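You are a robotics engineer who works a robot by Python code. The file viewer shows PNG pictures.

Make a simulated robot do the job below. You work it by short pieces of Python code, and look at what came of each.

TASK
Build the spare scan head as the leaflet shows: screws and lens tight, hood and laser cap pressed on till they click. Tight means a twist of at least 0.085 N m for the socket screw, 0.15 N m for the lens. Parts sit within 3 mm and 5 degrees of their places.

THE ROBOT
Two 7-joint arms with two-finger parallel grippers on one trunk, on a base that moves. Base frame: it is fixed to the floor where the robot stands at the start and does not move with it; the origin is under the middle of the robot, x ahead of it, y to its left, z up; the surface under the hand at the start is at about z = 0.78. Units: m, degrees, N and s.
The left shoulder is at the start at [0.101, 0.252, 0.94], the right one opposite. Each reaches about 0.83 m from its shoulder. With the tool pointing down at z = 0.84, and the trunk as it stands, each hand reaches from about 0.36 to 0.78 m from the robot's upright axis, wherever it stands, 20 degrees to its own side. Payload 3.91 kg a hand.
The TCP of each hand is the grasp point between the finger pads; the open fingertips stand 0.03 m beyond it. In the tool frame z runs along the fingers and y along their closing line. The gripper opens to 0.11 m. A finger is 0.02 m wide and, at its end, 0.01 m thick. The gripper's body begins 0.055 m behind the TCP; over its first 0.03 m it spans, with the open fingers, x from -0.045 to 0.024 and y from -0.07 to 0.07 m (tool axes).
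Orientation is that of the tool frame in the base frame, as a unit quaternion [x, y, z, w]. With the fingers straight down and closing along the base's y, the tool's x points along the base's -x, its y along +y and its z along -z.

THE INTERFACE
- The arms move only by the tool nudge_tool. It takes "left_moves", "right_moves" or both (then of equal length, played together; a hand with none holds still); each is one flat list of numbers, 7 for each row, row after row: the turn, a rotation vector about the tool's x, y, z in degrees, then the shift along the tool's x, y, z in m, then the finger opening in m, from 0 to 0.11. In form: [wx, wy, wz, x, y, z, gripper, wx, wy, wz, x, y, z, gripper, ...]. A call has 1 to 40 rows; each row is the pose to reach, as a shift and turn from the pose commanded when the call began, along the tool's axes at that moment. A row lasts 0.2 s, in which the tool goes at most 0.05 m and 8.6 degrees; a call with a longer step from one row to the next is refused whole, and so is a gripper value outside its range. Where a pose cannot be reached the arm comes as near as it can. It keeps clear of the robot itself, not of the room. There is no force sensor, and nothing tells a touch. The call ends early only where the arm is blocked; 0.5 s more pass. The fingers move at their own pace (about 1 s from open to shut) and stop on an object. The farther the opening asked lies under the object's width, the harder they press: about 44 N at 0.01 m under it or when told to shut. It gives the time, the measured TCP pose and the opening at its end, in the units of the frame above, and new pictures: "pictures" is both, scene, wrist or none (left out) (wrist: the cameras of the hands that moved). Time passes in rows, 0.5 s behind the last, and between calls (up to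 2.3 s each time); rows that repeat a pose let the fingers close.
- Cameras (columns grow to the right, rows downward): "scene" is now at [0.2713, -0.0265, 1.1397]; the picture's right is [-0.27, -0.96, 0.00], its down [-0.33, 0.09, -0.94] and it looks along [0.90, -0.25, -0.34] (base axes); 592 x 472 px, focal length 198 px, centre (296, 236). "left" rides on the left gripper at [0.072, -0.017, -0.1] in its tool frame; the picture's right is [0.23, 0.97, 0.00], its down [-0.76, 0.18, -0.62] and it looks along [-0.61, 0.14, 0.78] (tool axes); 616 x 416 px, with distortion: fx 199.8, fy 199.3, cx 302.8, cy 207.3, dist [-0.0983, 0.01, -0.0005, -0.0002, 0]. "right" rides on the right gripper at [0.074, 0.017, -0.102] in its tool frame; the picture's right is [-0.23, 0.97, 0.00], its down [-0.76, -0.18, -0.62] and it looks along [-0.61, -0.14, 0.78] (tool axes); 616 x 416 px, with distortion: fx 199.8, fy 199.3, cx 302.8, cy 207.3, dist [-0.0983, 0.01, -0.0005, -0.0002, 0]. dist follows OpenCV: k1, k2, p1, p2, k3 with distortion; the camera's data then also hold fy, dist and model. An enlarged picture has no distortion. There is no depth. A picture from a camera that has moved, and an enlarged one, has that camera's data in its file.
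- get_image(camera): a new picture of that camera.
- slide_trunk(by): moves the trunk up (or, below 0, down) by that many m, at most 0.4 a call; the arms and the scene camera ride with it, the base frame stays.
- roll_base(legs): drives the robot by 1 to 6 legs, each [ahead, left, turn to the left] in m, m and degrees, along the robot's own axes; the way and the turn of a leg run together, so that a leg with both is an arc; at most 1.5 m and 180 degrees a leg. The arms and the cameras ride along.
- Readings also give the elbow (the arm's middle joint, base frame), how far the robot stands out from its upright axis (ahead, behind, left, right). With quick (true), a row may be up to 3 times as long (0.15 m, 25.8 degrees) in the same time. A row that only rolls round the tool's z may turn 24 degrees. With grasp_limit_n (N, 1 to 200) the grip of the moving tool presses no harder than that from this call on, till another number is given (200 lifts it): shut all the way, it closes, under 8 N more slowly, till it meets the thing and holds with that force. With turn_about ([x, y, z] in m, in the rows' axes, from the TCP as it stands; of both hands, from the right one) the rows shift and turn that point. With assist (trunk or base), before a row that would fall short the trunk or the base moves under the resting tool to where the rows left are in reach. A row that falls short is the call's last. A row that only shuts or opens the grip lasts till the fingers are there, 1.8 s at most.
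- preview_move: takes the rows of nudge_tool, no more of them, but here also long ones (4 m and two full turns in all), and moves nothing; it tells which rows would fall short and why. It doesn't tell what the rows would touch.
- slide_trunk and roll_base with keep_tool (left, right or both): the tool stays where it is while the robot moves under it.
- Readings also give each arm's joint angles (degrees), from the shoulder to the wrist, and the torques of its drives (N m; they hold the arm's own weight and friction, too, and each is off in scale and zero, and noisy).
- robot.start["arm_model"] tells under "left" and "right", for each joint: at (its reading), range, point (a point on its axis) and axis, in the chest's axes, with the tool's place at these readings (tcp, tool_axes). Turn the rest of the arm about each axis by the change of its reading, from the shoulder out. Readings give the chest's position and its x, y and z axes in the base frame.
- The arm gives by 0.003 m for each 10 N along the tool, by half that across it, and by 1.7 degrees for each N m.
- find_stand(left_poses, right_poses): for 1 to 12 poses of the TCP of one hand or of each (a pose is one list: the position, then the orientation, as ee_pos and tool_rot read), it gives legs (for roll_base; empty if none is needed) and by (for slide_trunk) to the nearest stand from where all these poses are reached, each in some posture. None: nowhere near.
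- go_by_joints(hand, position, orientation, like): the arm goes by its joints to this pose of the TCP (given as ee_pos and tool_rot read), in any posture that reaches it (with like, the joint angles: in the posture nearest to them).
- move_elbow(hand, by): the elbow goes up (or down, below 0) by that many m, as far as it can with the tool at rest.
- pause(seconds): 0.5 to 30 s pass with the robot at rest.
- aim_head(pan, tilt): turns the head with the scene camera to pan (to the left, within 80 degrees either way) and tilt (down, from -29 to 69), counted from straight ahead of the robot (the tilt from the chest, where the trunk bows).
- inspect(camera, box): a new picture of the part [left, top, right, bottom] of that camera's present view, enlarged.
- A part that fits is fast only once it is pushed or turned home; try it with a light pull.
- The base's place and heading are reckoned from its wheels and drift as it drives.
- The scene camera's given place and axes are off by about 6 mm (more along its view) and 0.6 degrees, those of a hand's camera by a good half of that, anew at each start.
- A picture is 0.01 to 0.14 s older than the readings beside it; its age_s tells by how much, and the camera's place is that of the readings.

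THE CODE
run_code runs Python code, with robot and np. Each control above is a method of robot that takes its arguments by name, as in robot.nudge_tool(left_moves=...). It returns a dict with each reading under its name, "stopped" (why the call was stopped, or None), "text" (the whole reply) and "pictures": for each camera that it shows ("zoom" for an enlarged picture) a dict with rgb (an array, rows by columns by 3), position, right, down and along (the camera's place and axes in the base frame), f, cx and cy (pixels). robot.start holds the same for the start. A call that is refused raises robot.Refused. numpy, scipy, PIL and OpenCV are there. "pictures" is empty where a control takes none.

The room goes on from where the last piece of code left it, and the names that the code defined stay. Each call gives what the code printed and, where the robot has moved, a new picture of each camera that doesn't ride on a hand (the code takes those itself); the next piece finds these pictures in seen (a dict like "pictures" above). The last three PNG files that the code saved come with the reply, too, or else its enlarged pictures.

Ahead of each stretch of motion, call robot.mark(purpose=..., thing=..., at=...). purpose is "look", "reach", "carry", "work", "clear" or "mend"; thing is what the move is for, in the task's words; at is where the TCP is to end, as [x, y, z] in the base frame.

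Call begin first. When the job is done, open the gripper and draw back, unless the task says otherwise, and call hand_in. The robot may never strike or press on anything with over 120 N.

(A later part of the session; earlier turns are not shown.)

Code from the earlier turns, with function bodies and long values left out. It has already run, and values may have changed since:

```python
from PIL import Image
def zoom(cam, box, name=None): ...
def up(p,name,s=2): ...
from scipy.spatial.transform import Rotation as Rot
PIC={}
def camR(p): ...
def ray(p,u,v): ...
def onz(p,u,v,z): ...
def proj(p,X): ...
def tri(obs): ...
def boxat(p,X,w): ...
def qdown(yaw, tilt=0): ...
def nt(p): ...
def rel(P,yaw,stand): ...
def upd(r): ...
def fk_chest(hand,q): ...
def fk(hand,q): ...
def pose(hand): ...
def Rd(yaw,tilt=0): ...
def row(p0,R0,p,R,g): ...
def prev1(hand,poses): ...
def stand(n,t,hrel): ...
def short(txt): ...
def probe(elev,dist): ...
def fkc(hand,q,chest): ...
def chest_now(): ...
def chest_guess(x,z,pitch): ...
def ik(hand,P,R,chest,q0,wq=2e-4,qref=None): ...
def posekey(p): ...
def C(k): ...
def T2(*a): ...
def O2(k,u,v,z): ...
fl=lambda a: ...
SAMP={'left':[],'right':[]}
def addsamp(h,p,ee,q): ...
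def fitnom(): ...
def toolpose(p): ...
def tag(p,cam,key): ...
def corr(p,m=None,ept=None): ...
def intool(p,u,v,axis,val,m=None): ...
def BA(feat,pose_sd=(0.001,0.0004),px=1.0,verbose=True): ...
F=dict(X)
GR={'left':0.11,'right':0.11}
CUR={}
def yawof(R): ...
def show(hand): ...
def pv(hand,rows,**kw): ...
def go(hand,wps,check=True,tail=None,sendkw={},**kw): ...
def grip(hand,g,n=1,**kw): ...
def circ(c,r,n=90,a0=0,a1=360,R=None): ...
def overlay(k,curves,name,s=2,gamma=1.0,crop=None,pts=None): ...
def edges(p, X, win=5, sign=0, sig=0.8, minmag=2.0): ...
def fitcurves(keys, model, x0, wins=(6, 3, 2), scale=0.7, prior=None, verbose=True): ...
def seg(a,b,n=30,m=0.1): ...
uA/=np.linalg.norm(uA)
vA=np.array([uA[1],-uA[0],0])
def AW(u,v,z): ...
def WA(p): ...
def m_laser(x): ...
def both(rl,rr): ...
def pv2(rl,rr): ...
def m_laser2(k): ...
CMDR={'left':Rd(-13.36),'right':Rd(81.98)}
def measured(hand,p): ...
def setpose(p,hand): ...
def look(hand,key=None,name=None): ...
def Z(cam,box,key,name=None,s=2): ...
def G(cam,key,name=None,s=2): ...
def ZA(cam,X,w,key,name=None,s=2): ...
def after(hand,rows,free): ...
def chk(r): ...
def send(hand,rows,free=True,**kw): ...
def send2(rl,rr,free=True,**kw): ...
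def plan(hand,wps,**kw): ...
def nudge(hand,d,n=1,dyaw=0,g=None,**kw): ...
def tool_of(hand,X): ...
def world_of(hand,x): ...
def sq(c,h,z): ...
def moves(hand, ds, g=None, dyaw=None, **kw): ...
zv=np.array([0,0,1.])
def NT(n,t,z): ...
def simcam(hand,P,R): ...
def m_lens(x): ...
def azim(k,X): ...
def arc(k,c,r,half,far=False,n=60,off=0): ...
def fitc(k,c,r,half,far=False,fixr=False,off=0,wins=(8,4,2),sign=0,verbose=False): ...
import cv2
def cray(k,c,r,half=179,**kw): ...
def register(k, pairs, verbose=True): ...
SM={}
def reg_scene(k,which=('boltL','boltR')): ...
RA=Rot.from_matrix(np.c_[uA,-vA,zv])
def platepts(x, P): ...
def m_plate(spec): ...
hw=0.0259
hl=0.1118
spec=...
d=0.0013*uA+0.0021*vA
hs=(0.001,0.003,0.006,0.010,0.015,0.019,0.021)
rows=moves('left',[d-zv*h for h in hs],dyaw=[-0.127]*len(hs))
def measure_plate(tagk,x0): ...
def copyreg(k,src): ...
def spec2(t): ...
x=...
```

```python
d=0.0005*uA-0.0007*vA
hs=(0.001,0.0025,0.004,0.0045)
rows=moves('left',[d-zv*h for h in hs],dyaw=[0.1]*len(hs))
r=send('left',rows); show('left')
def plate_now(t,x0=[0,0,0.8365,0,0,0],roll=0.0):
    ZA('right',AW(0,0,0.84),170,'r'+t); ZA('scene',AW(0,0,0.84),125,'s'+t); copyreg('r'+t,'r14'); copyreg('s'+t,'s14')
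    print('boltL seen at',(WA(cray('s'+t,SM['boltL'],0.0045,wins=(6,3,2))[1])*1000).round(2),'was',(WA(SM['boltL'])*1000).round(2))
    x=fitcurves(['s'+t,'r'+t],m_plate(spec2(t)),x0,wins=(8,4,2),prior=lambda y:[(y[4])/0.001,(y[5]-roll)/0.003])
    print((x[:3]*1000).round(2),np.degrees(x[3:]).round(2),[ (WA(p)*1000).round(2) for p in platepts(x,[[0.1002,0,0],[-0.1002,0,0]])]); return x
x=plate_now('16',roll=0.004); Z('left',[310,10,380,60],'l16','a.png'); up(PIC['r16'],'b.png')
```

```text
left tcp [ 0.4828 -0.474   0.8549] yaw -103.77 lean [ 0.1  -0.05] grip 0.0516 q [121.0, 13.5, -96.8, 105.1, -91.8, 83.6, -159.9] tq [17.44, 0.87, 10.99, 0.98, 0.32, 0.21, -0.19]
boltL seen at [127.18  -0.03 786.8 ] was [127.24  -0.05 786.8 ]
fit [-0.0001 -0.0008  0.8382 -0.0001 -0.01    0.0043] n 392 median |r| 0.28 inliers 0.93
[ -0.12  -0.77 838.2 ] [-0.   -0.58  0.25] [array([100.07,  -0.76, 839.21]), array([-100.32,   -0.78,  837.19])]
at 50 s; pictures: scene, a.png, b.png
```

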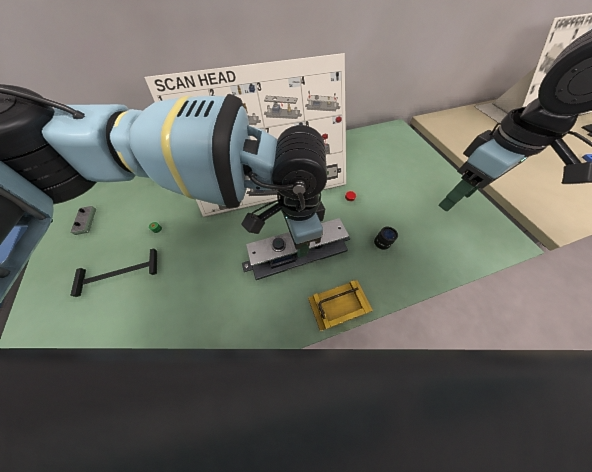

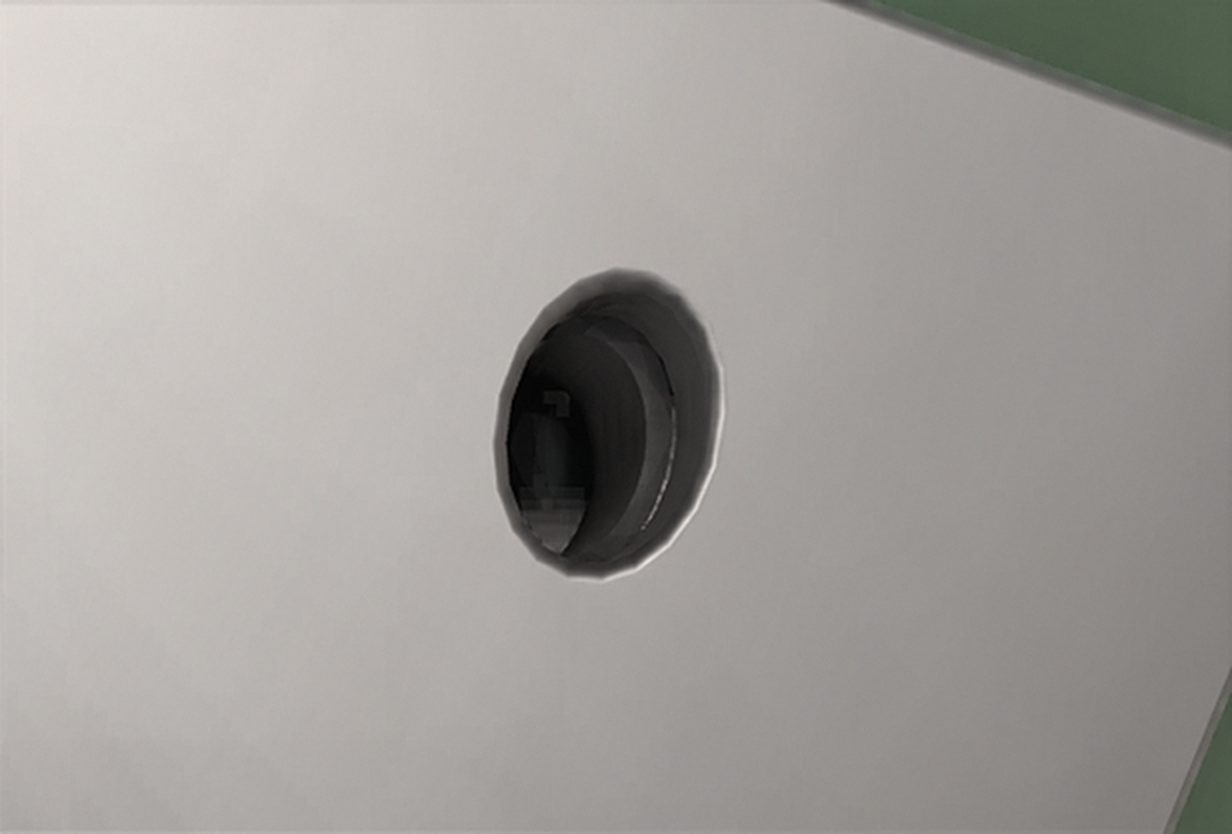

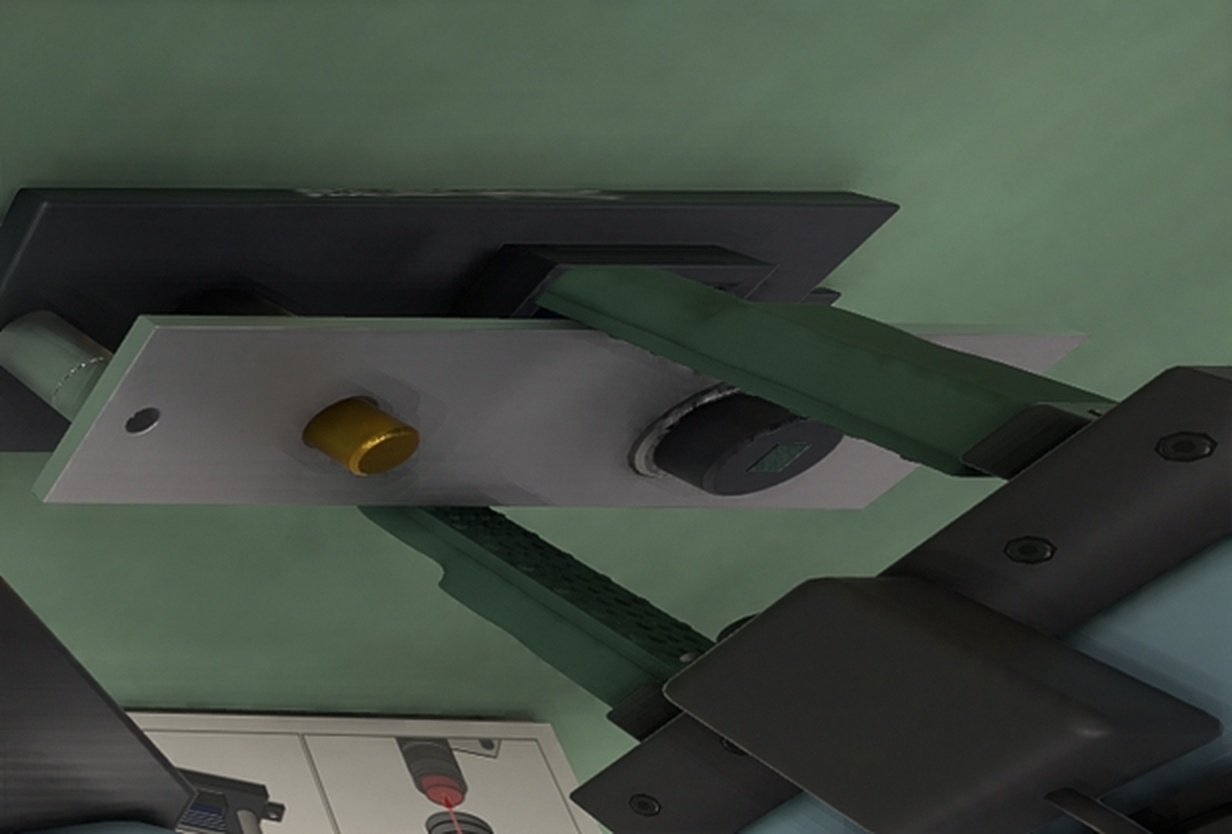

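```python
Z('left',[275,100,365,175],'l16b','a.png'); ZA('scene',AW(0.045,0,0.84),50,'s16b','b.png'); copyreg('s16b','s14')
print('cam',WA(T2(('r16',781,457),('s16b',*(2*proj(C('s16b'),SM['camtop'])[0])))[0])*1000)
c,r_,cv=fitc('s16b',SM['mount']+0.0008*vA,0.012,179,wins=(6,3,2)); print('mount',WA(c)*1000,r_,'before',WA(SM['mount'])*1000)
```

```text
cam [ 45.2537  -0.2331 851.4947]
mount [ 45.3996   0.5566 850.8395] 0.011672692139182025 before [ 45.4105  -0.141  850.8395]
at 50 s; pictures: a.png, b.png
```

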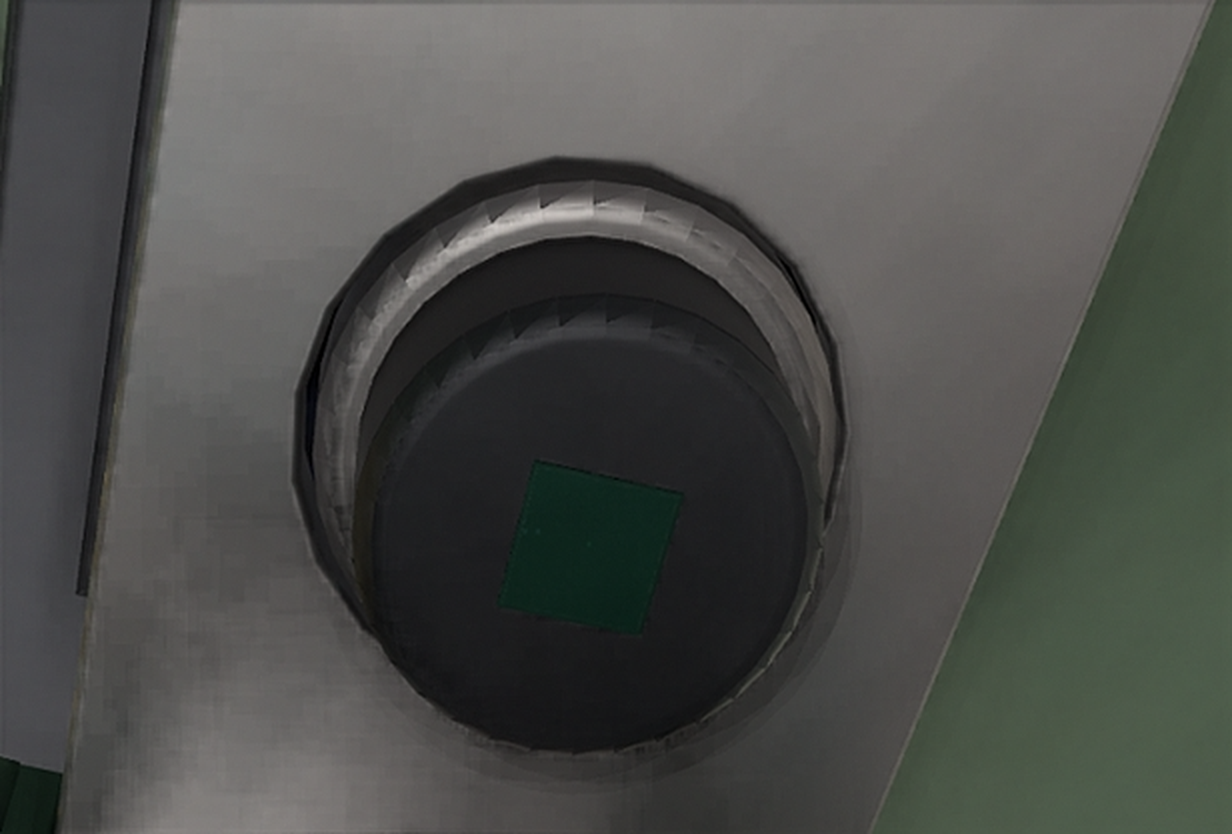

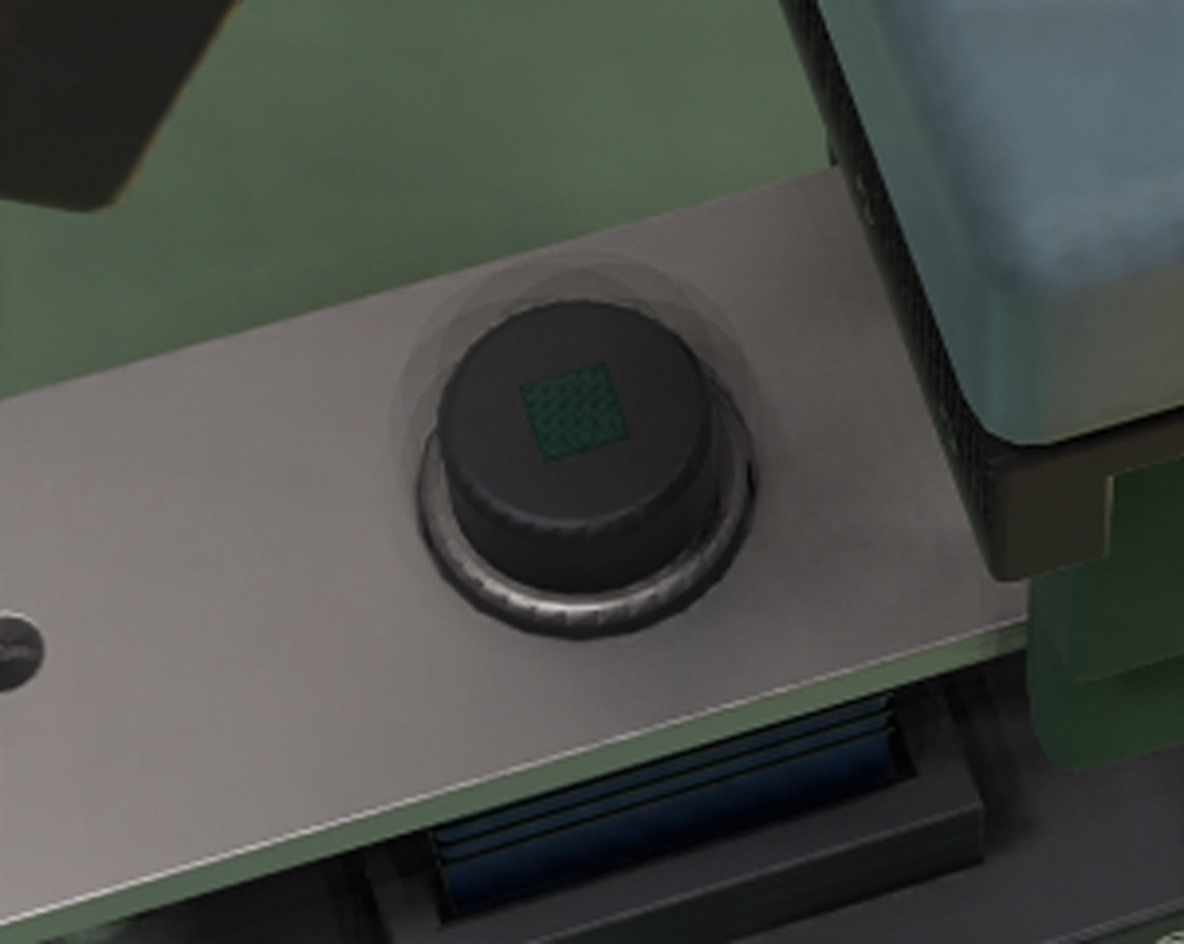

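```python
Z('left',[270,0,390,170],'l16c')
def shift(a,b,box):
    A=cv2.cvtColor(a,cv2.COLOR_RGB2GRAY).astype(np.float32)[box[1]:box[3],box[0]:box[2]]; B=cv2.cvtColor(b,cv2.COLOR_RGB2GRAY).astype(np.float32)[box[1]:box[3],box[0]:box[2]]
    w=np.eye(2,3,dtype=np.float32); cc,w=cv2.findTransformECC(A,B,w,cv2.MOTION_TRANSLATION,(3,100,1e-6),None,3); return w[:,2].round(2),round(cc,3)
print('corner in hand',shift(PIC['l15']['rgb'],PIC['l16c']['rgb'],(445,45,500,100)))
overlay('s16',[c[1] for c in m_plate(spec2('16'))(x) if c[0]=='s16'],'a.png',crop=(40,440,560,880),s=2)
im=Image.open('a.png'); im.resize((1040,880),Image.LANCZOS).save('a.png')
ZA('right',AW(0.085,-0.01,0.83),100,'r16b','b.png'); copyreg('r16b','r14')
ZA('right',AW(-0.1,-0.0,0.83),100,'r16c','c.png'); copyreg('r16c','r14')
```

```text
corner in hand (array([ 0.1 , -0.07], dtype=float32), 0.996)
at 50 s; pictures: a.png, b.png, c.png
```

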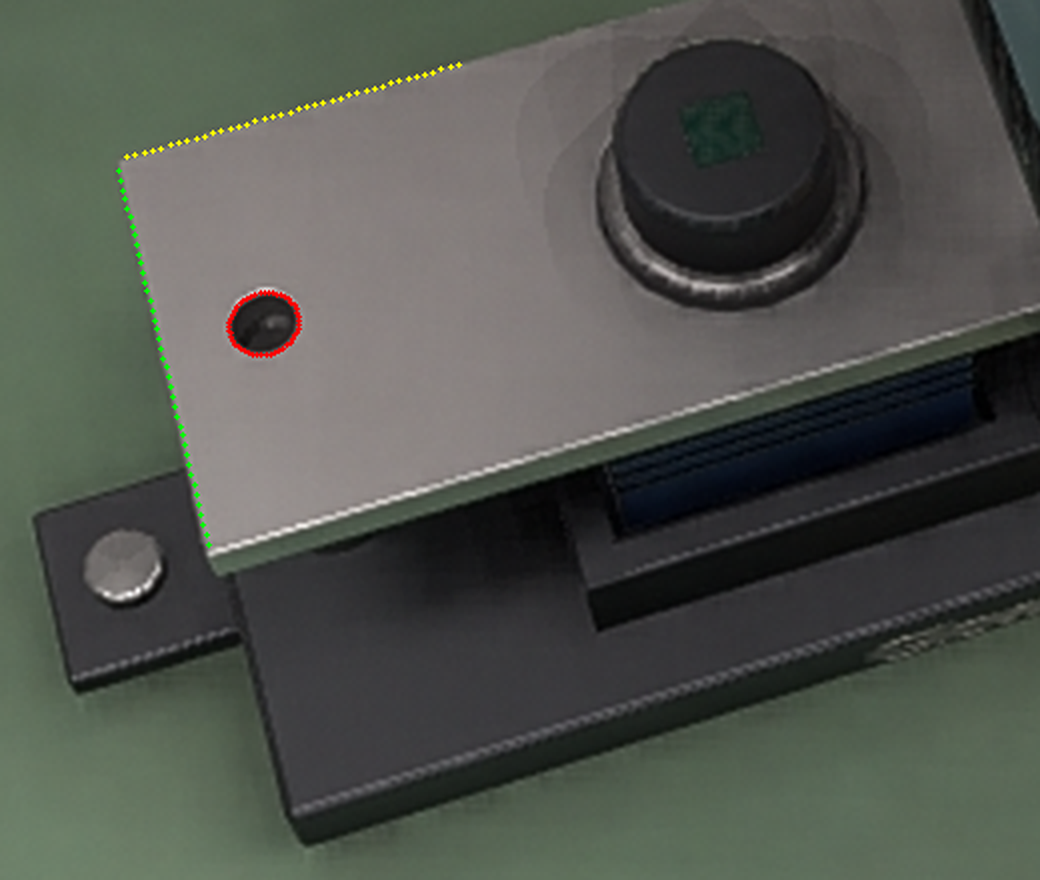

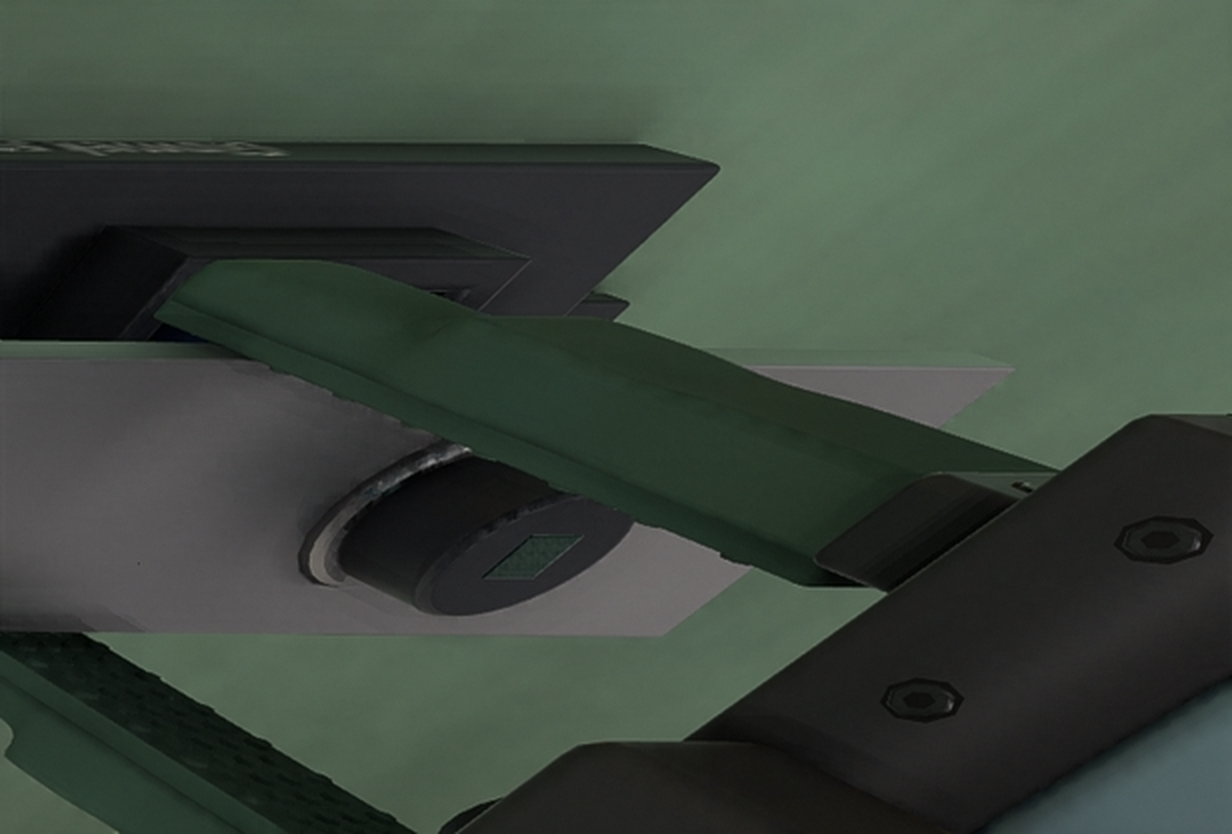

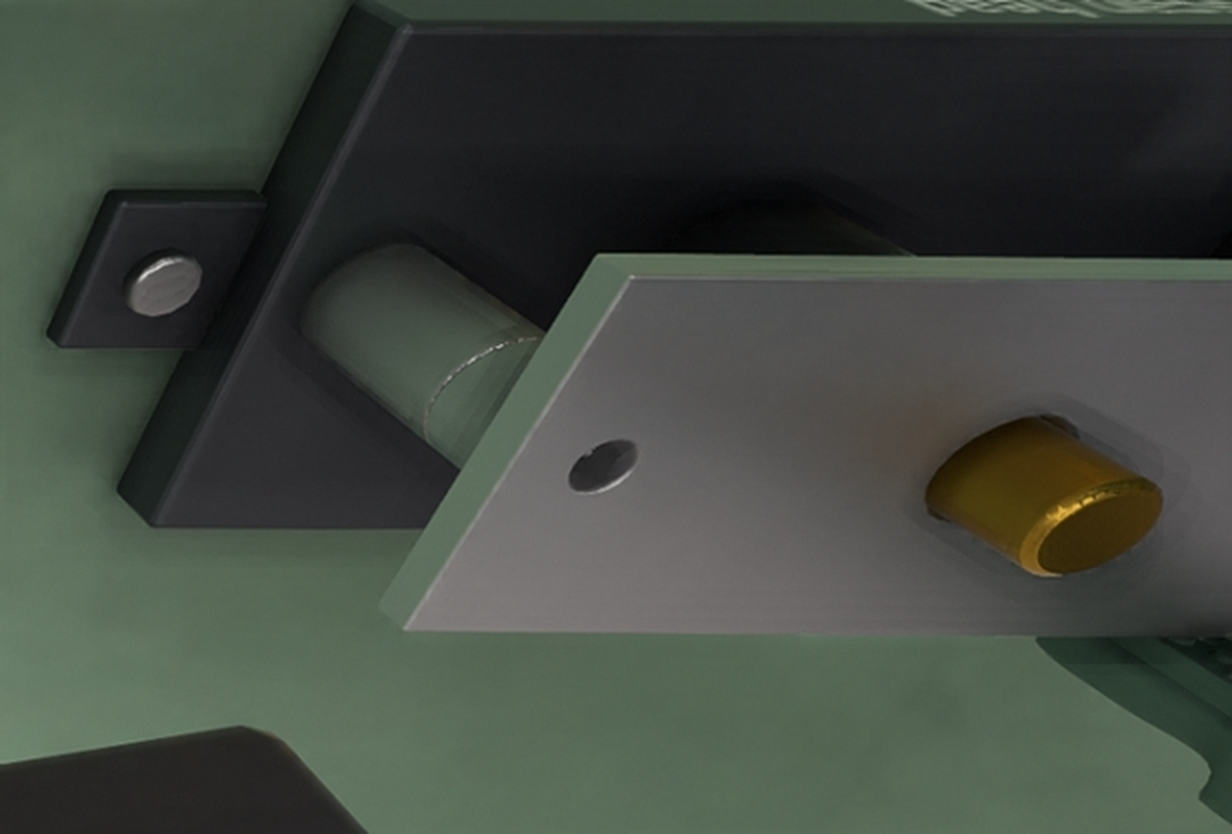

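```python
print('NL',WA(T2(('r16b',1016,368),('s16',144,716))[0])*1000,'FL',WA(T2(('r16b',665,635),('s16',98.5,519))[0])*1000)
def fitplate(spec,keys,x0,pitch=0,roll=0):
    m=m_plate(spec); y=fitcurves(keys,lambda y:m(np.r_[y,pitch,roll]),x0[:4],wins=(8,4,2)); x=np.r_[y,pitch,roll]
    print((x[:3]*1000).round(2),np.degrees(x[3:]).round(2),[ (WA(p)*1000).round(2) for p in platepts(x,[[0.1002,0,0],[-0.1002,0,0]])]); return x
sp=spec2('16')+[('r16c','c',-0.1002,0.0039),('r16c','l',(-hl,hw),(-hl,-hw)),('r16c','l',(-hl,-hw),(-0.04,-hw)),('r16c','l',(-hl,hw),(-0.04,hw)),('r16b','l',(hl,hw),(0.02,hw))]
x=fitplate(sp,['s16','r16','r16c','r16b'],[0,0,0.837,0],-0.001,0.006)
overlay('r16c',[c[1] for c in m_plate(sp)(x) if c[0]=='r16c'],'a.png')
```

```text
NL [112.0877 -25.0712 837.3345] FL [111.7127  26.1188 837.5795]
fit [-0.0001 -0.0001  0.8373 -0.0048] n 600 median |r| 0.39 inliers 0.85
[ -0.06  -0.15 837.28] [-0.27 -0.06  0.34] [array([100.14,   0.33, 837.38]), array([-100.26,   -0.63,  837.18])]
at 50 s; pictures: a.png
```

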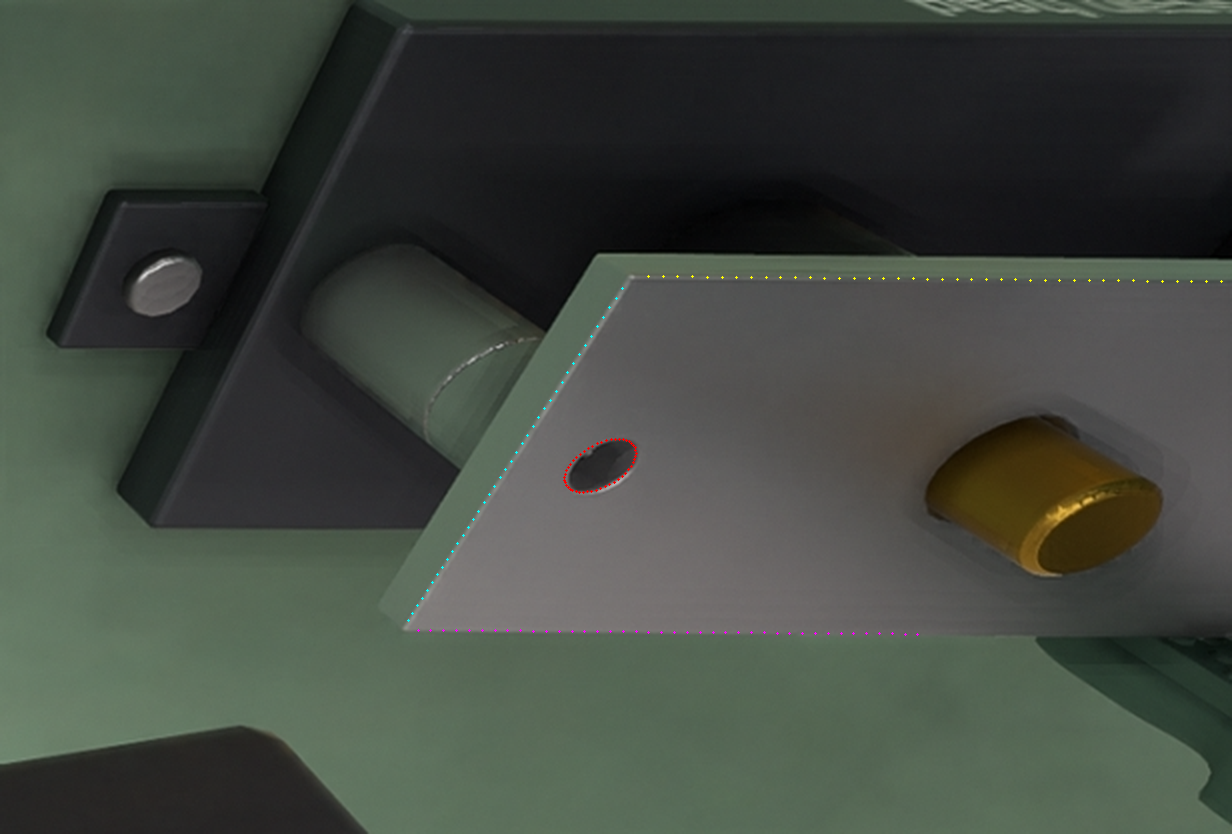

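```python
top=O2('r16c',630.5,277,0.8372); print(WA(top)*1000)
for th in (0.005,0.0055,0.006): print(th,2*proj(C('r16c'),top-zv*th))
print(SAMP['left'][-1][0])
```

```text
[-111.5228  -26.4347  837.2   ]
0.005 [[600.0596 257.9467]]
0.0055 [[597.0734 256.0776]]
0.006 [[594.0976 254.215 ]]
[ 0.4816 -0.4743  0.8545]
at 50 s; pictures: none, as the robot has not moved
```

```python
d=0.0001*vA
rows=moves('left',[d+zv*0.0007,d+zv*0.0007],dyaw=[0.2,0.33])
r=send('left',rows); show('left')
def plate_now(t,x0=[0,0,0.8372,0],pitch=0,roll=0.0):
    ZA('right',AW(0,0,0.84),170,'r'+t); ZA('scene',AW(0,0,0.84),125,'s'+t); ZA('right',AW(-0.1,-0.0,0.83),100,'r'+t+'c')
    for k in ('r'+t,'r'+t+'c'): copyreg(k,'r14')
    copyreg('s'+t,'s14')
    print('boltL seen at',(WA(cray('s'+t,SM['boltL'],0.0045,wins=(6,3,2))[1])*1000).round(2),'was',(WA(SM['boltL'])*1000).round(2), 'right cam shift',shift(PIC['r16c']['rgb'],PIC['r'+t+'c']['rgb'],(15,85,135,185)))
    sp=spec2(t)+[('r'+t+'c','c',-0.1002,0.0039),('r'+t+'c','l',(-hl,hw),(-hl,-hw)),('r'+t+'c','l',(-hl,-hw),(-0.04,-hw)),('r'+t+'c','l',(-hl,hw),(-0.04,hw))]
    return fitplate(sp,['s'+t,'r'+t,'r'+t+'c'],x0,pitch,roll)
x=plate_now('17',roll=0.004)
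```

```text
left tcp [ 0.4824 -0.4735  0.8547] yaw -103.34 lean [0.16 0.1 ] grip 0.0516 q [121.0, 13.4, -96.7, 105.1, -91.8, 83.6, -159.4] tq [18.39, 1.61, 11.68, 1.63, 0.31, 0.24, -0.15]
boltL seen at [127.23  -0.03 786.8 ] was [127.24  -0.05 786.8 ] right cam shift (array([0.34, 0.18], dtype=float32), 0.997)
fit [-0.0001 -0.0002  0.8373  0.002 ] n 560 median |r| 0.4 inliers 0.8
[ -0.05  -0.19 837.28] [0.12 0.   0.23] [array([100.15,  -0.39, 837.28]), array([-100.25,    0.01,  837.28])]
at 50 s; pictures: scene, 354_zoom.png, 356_zoom.png, 358_zoom.png
```

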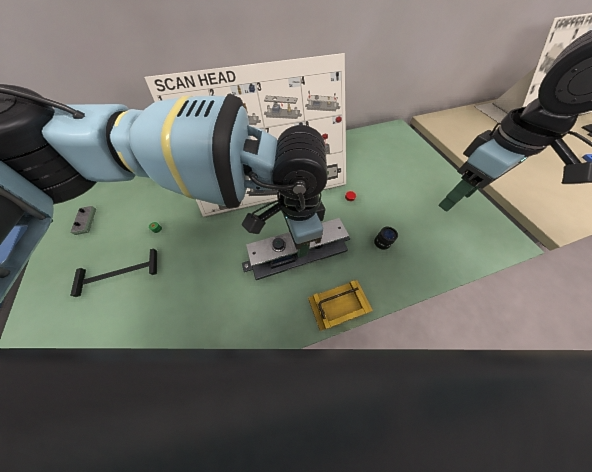

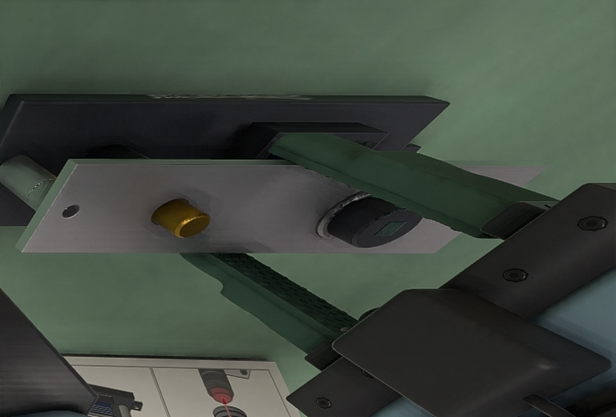

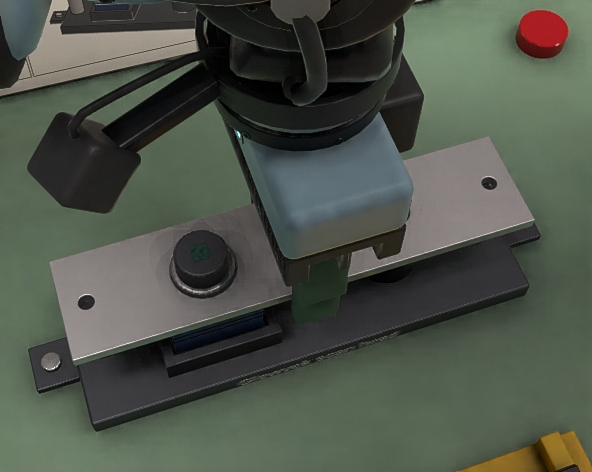

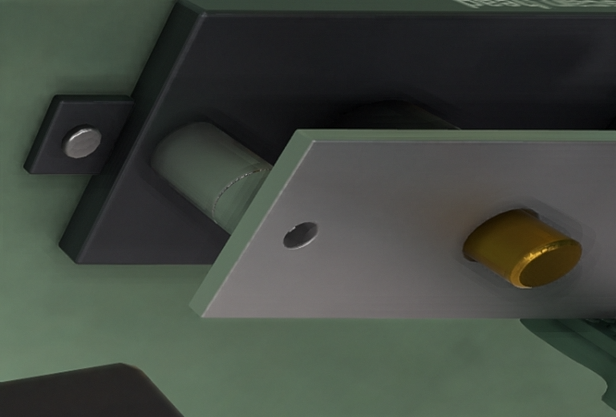

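```python
print(T2(('l12scr',808,618),('r3_scr',735,581),('s3_plate',334,231)),T2(('l12scr',351,533),('r3_scr',338,421),('s3_plate',376,144)))
scrN=F['scrN'].copy(); scrF=F['scrF'].copy()
e=CUR['left'][0]
GR['left']=0.064
rl=plan('left',[(e+[0,0,0.055],None,0.064,0.02),([scrN[0],scrN[1],0.90],62,0.028,0.045),([scrN[0],scrN[1],0.848],None,0.028,0.02)],rad=0.025,w=8.3)
rl=np.vstack([[0,0,0,0,0,0,0.064],rl]); print(len(rl),pv('left',rl))
pl=CUR['left'][0]+CMDR['left'].apply(rl[:,3:6]); print(np.c_[[WA(p) for p in pl],rl[:,2],rl[:,6]].round(3)[:10])
```

```text
(array([ 0.8369, -0.035 ,  0.8029]), [0.0006, 0.0005, 0.0001]) (array([ 0.8786, -0.0486,  0.8033]), [0.0007, 0.0006, 0.0001])
26 every row is in reach
[[  0.003   0.      0.855   0.      0.064]
 [  0.003   0.      0.866   0.      0.064]
 [  0.003   0.      0.886  -0.003   0.064]
 [  0.015   0.006   0.908  -3.871   0.063]
 [  0.04    0.018   0.909 -12.155   0.061]
 [  0.066   0.03    0.909 -20.438   0.06 ]
 [  0.091   0.043   0.908 -28.722   0.058]
 [  0.117   0.055   0.908 -37.006   0.056]
 [  0.142   0.067   0.907 -45.29    0.054]
 [  0.168   0.079   0.907 -53.574   0.052]]
at 50 s; pictures: scene
```

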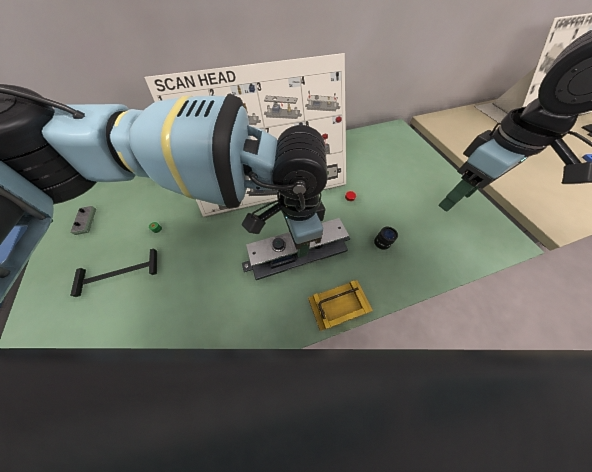

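```python
robot.mark(purpose='clear', thing='top plate', at=fl(e+[0,0,0.055]))
r=send('left',rl[:1])
robot.mark(purpose='reach', thing='first socket screw', at=[float(scrN[0]),float(scrN[1]),0.8275])
r=send('left',rl[1:]); show('left')
Z('left',[250,135,350,205],'l18','a.png')
ZA('scene',AW(0,0,0.84),125,'s18','b.png'); ZA('right',AW(0,0,0.84),170,'r18','c.png')
```

```text
left tcp [ 0.8383 -0.0363  0.8475] yaw 61.92 lean [-0.11  0.01] grip 0.0284 q [119.6, 74.9, -97.6, 82.6, -89.1, 81.5, -78.3] tq [12.86, 1.78, 10.62, 1.23, 0.14, 0.14, -0.19]
at 56 s; pictures: scene, a.png, b.png, c.png
```

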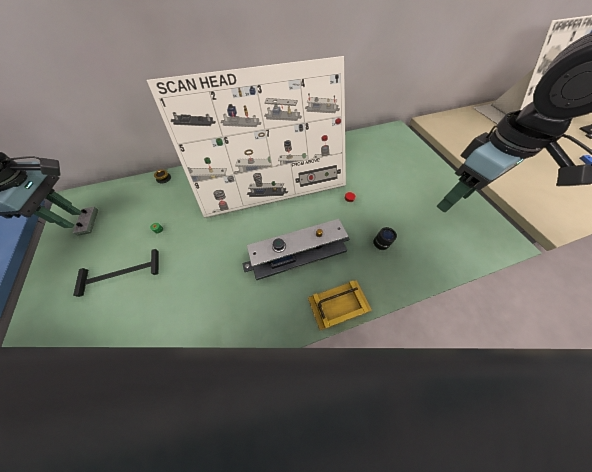

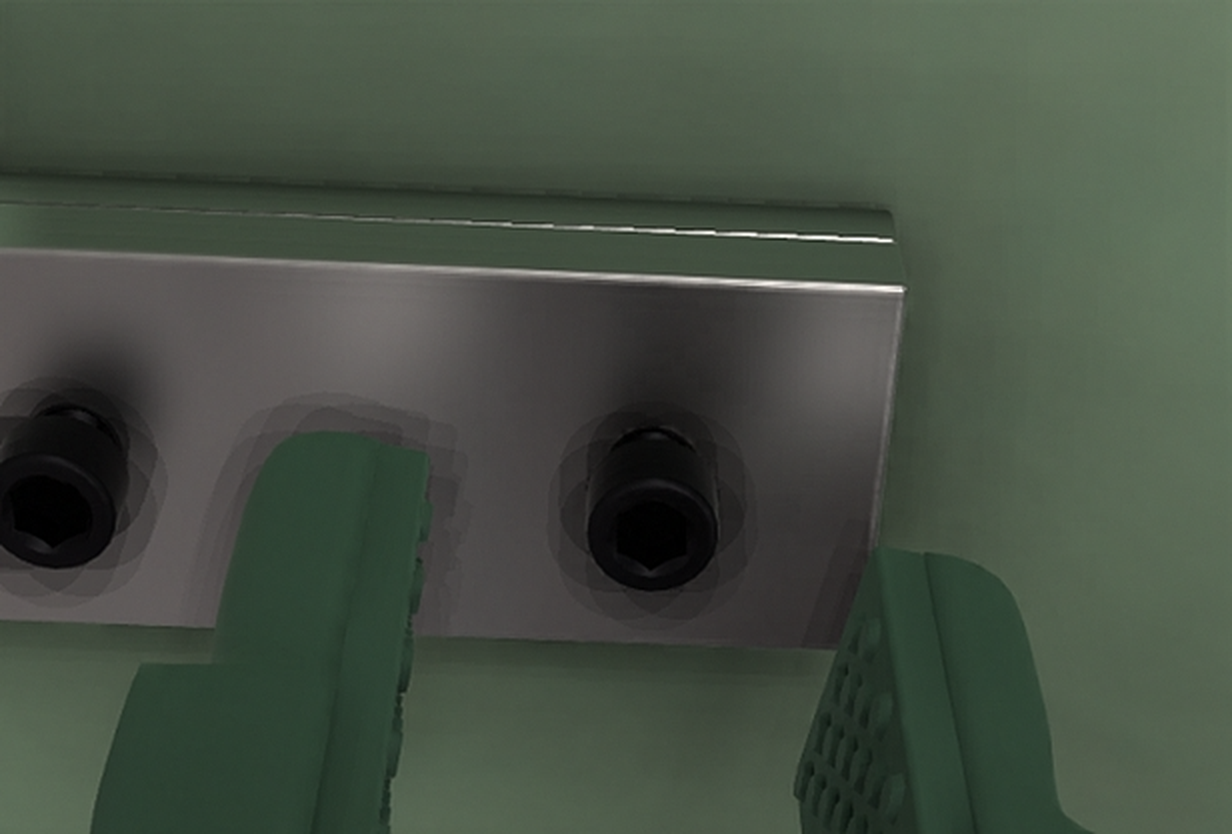

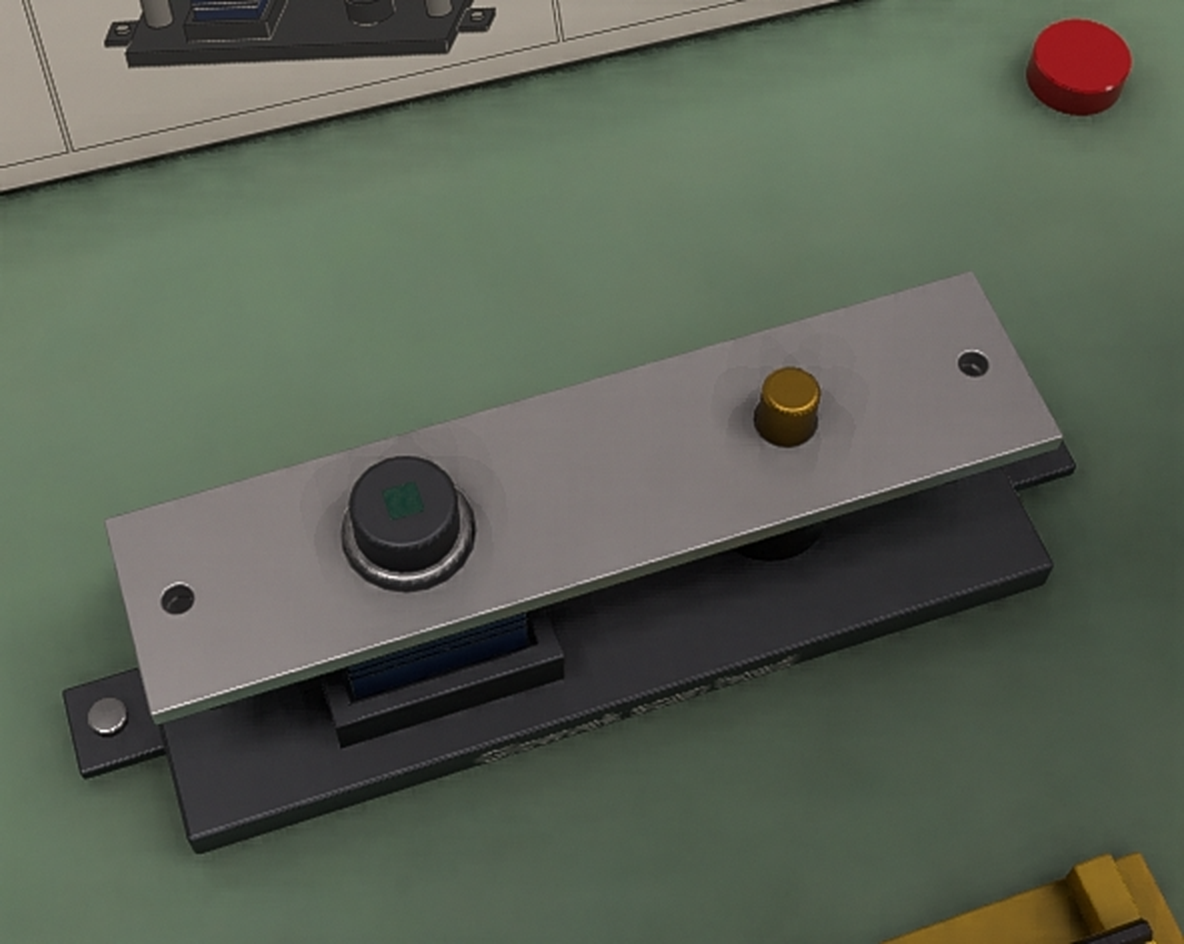

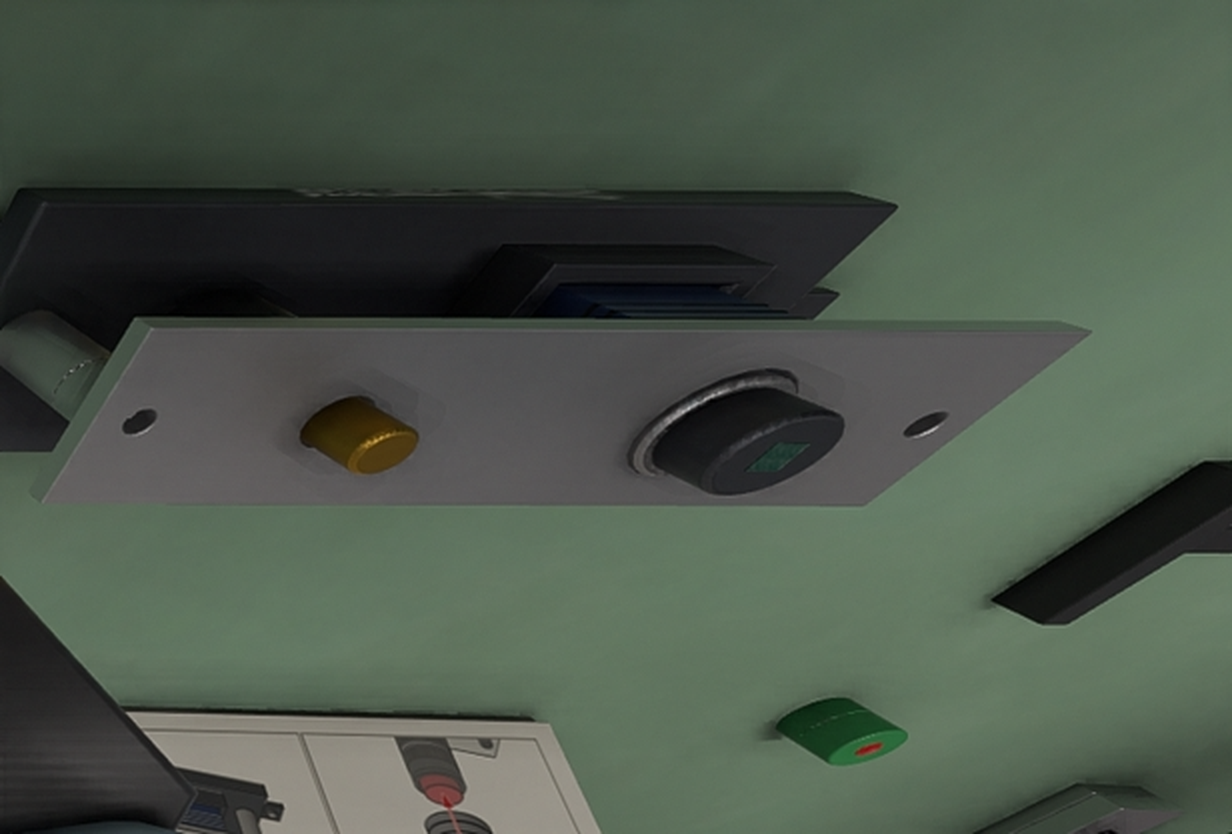

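```python
Z('left',[215,135,345,215],'l18b','a.png')
def lighten(k,name,g=0.5,crop=None,s=2):
    overlay(k,[],name,gamma=g,crop=crop,s=s)
for z in (0.8015,0.8025,0.8035):
    c1,r1,cv1=fitc('l18b',np.r_[O2('l18',653,533,z)[:2],z-0.0004],0.005,85,far=True,wins=(5,3,2))
    c2,r2,cv2_=fitc('l18b',np.r_[O2('l18',57,511,z)[:2],z-0.0004],0.005,85,far=True,wins=(5,3,2))
    print(z,tool_of('left',c1)*1000,r1*1000,r2*1000,np.linalg.norm(c1-c2)*1000)
overlay('l18b',[cv1,cv2_],'b.png',gamma=0.6)
for u,v in [(429,455),(877,547),(794,795)]: print(intool(PIC['l18'],u,v,2,0.03)*1000)
print(np.linalg.norm(F['scrN']-F['scrF']),np.linalg.norm(F['blkNL']-F['blkFL']),np.linalg.norm(F['blkNR']-F['blkFR']),np.linalg.norm(F['blkNL']-F['blkNR']))
```

```text
0.8015 [-2.2181  2.4901 46.397 ] 4.8481506191948025 4.8628743630444475 44.752131131626214
0.8025 [-1.641   2.3488 45.3971] 4.815933417534298 4.8305599093655 44.45474809258254
0.8035 [-1.0638  2.2075 44.3973] 4.783716687625627 4.798245536500535 44.15736496719105
[  9.8128 -15.3656  30.    ]
[ 9.7066 14.9187 30.    ]
[-11.5423  15.0092  30.    ]
0.04402208561615863 0.07958853800284886 0.0798517171241891 0.031362989985542954
at 56 s; pictures: a.png, b.png
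```

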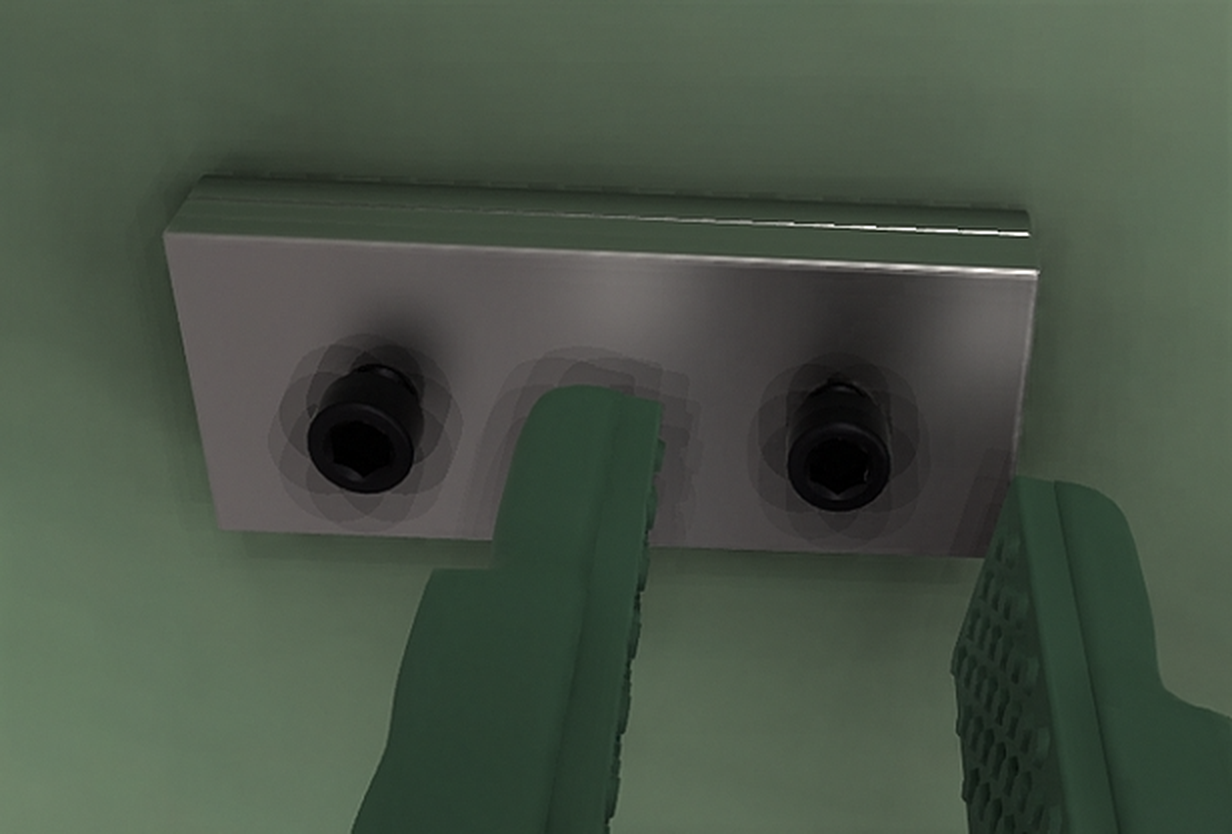

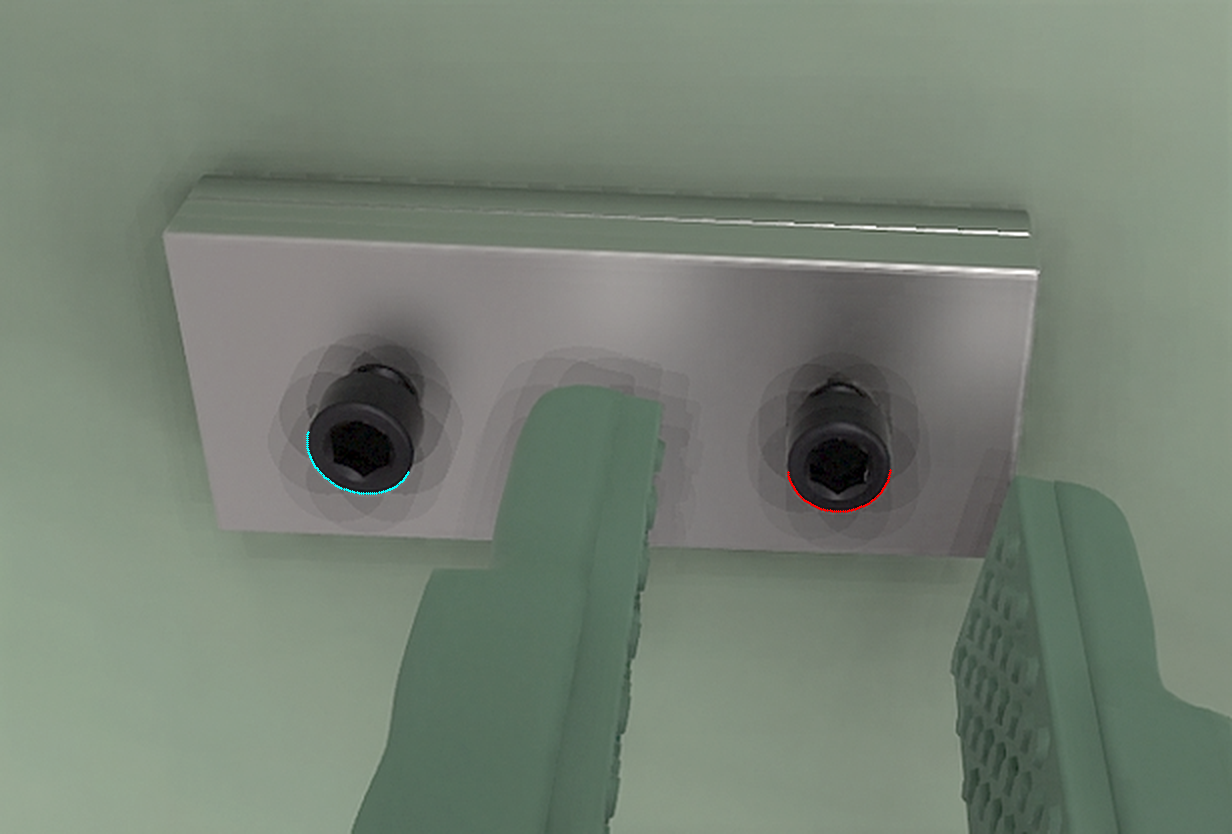

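```python
print(np.linalg.norm(O2('l18b',165,234,0.7932)-O2('l18b',1039,270,0.7932)),np.linalg.norm(O2('l18b',165,234,0.7932)-O2('l18b',219,528,0.7932)))
rows=np.array([[0,0,0,-0.0011,0.0024,h,g] for h,g in [(0.005,0.026),(0.012,0.023),(0.017,0.021),(0.0193,0.02)]])
r=send('left',rows); show('left')
Z('left',[215,150,345,230],'l19'); Z('left',[265,160,335,210],'l19b')
def heads(k,guessN,guessF,zs):
    for z in zs:
        c1,r1,cv1=fitc(k,np.r_[guessN[:2],z-0.0004],0.0048,85,far=True,wins=(8,4,2))
        c2,r2,cv2_=fitc(k,np.r_[guessF[:2],z-0.0004],0.0048,85,far=True,wins=(8,4,2))
        print(z,tool_of('left',c1)*1000,round(r1*1000,2),round(r2*1000,2),round(np.linalg.norm(c1-c2)*1000,2))
    return cv1,cv2_
lighten('l19','a.png',0.6); lighten('l19b','b.png',0.6)
```

```text
0.07958493550342981 0.03146357996432037
left tcp [ 0.8361 -0.0332  0.8267] yaw 61.91 lean [-0.02  0.04] grip 0.0203 q [117.2, 74.8, -98.0, 82.2, -89.3, 78.7, -78.5] tq [13.38, 2.29, 10.98, 1.01, 0.24, 0.26, -0.23]
at 58 s; pictures: scene, a.png, b.png
```

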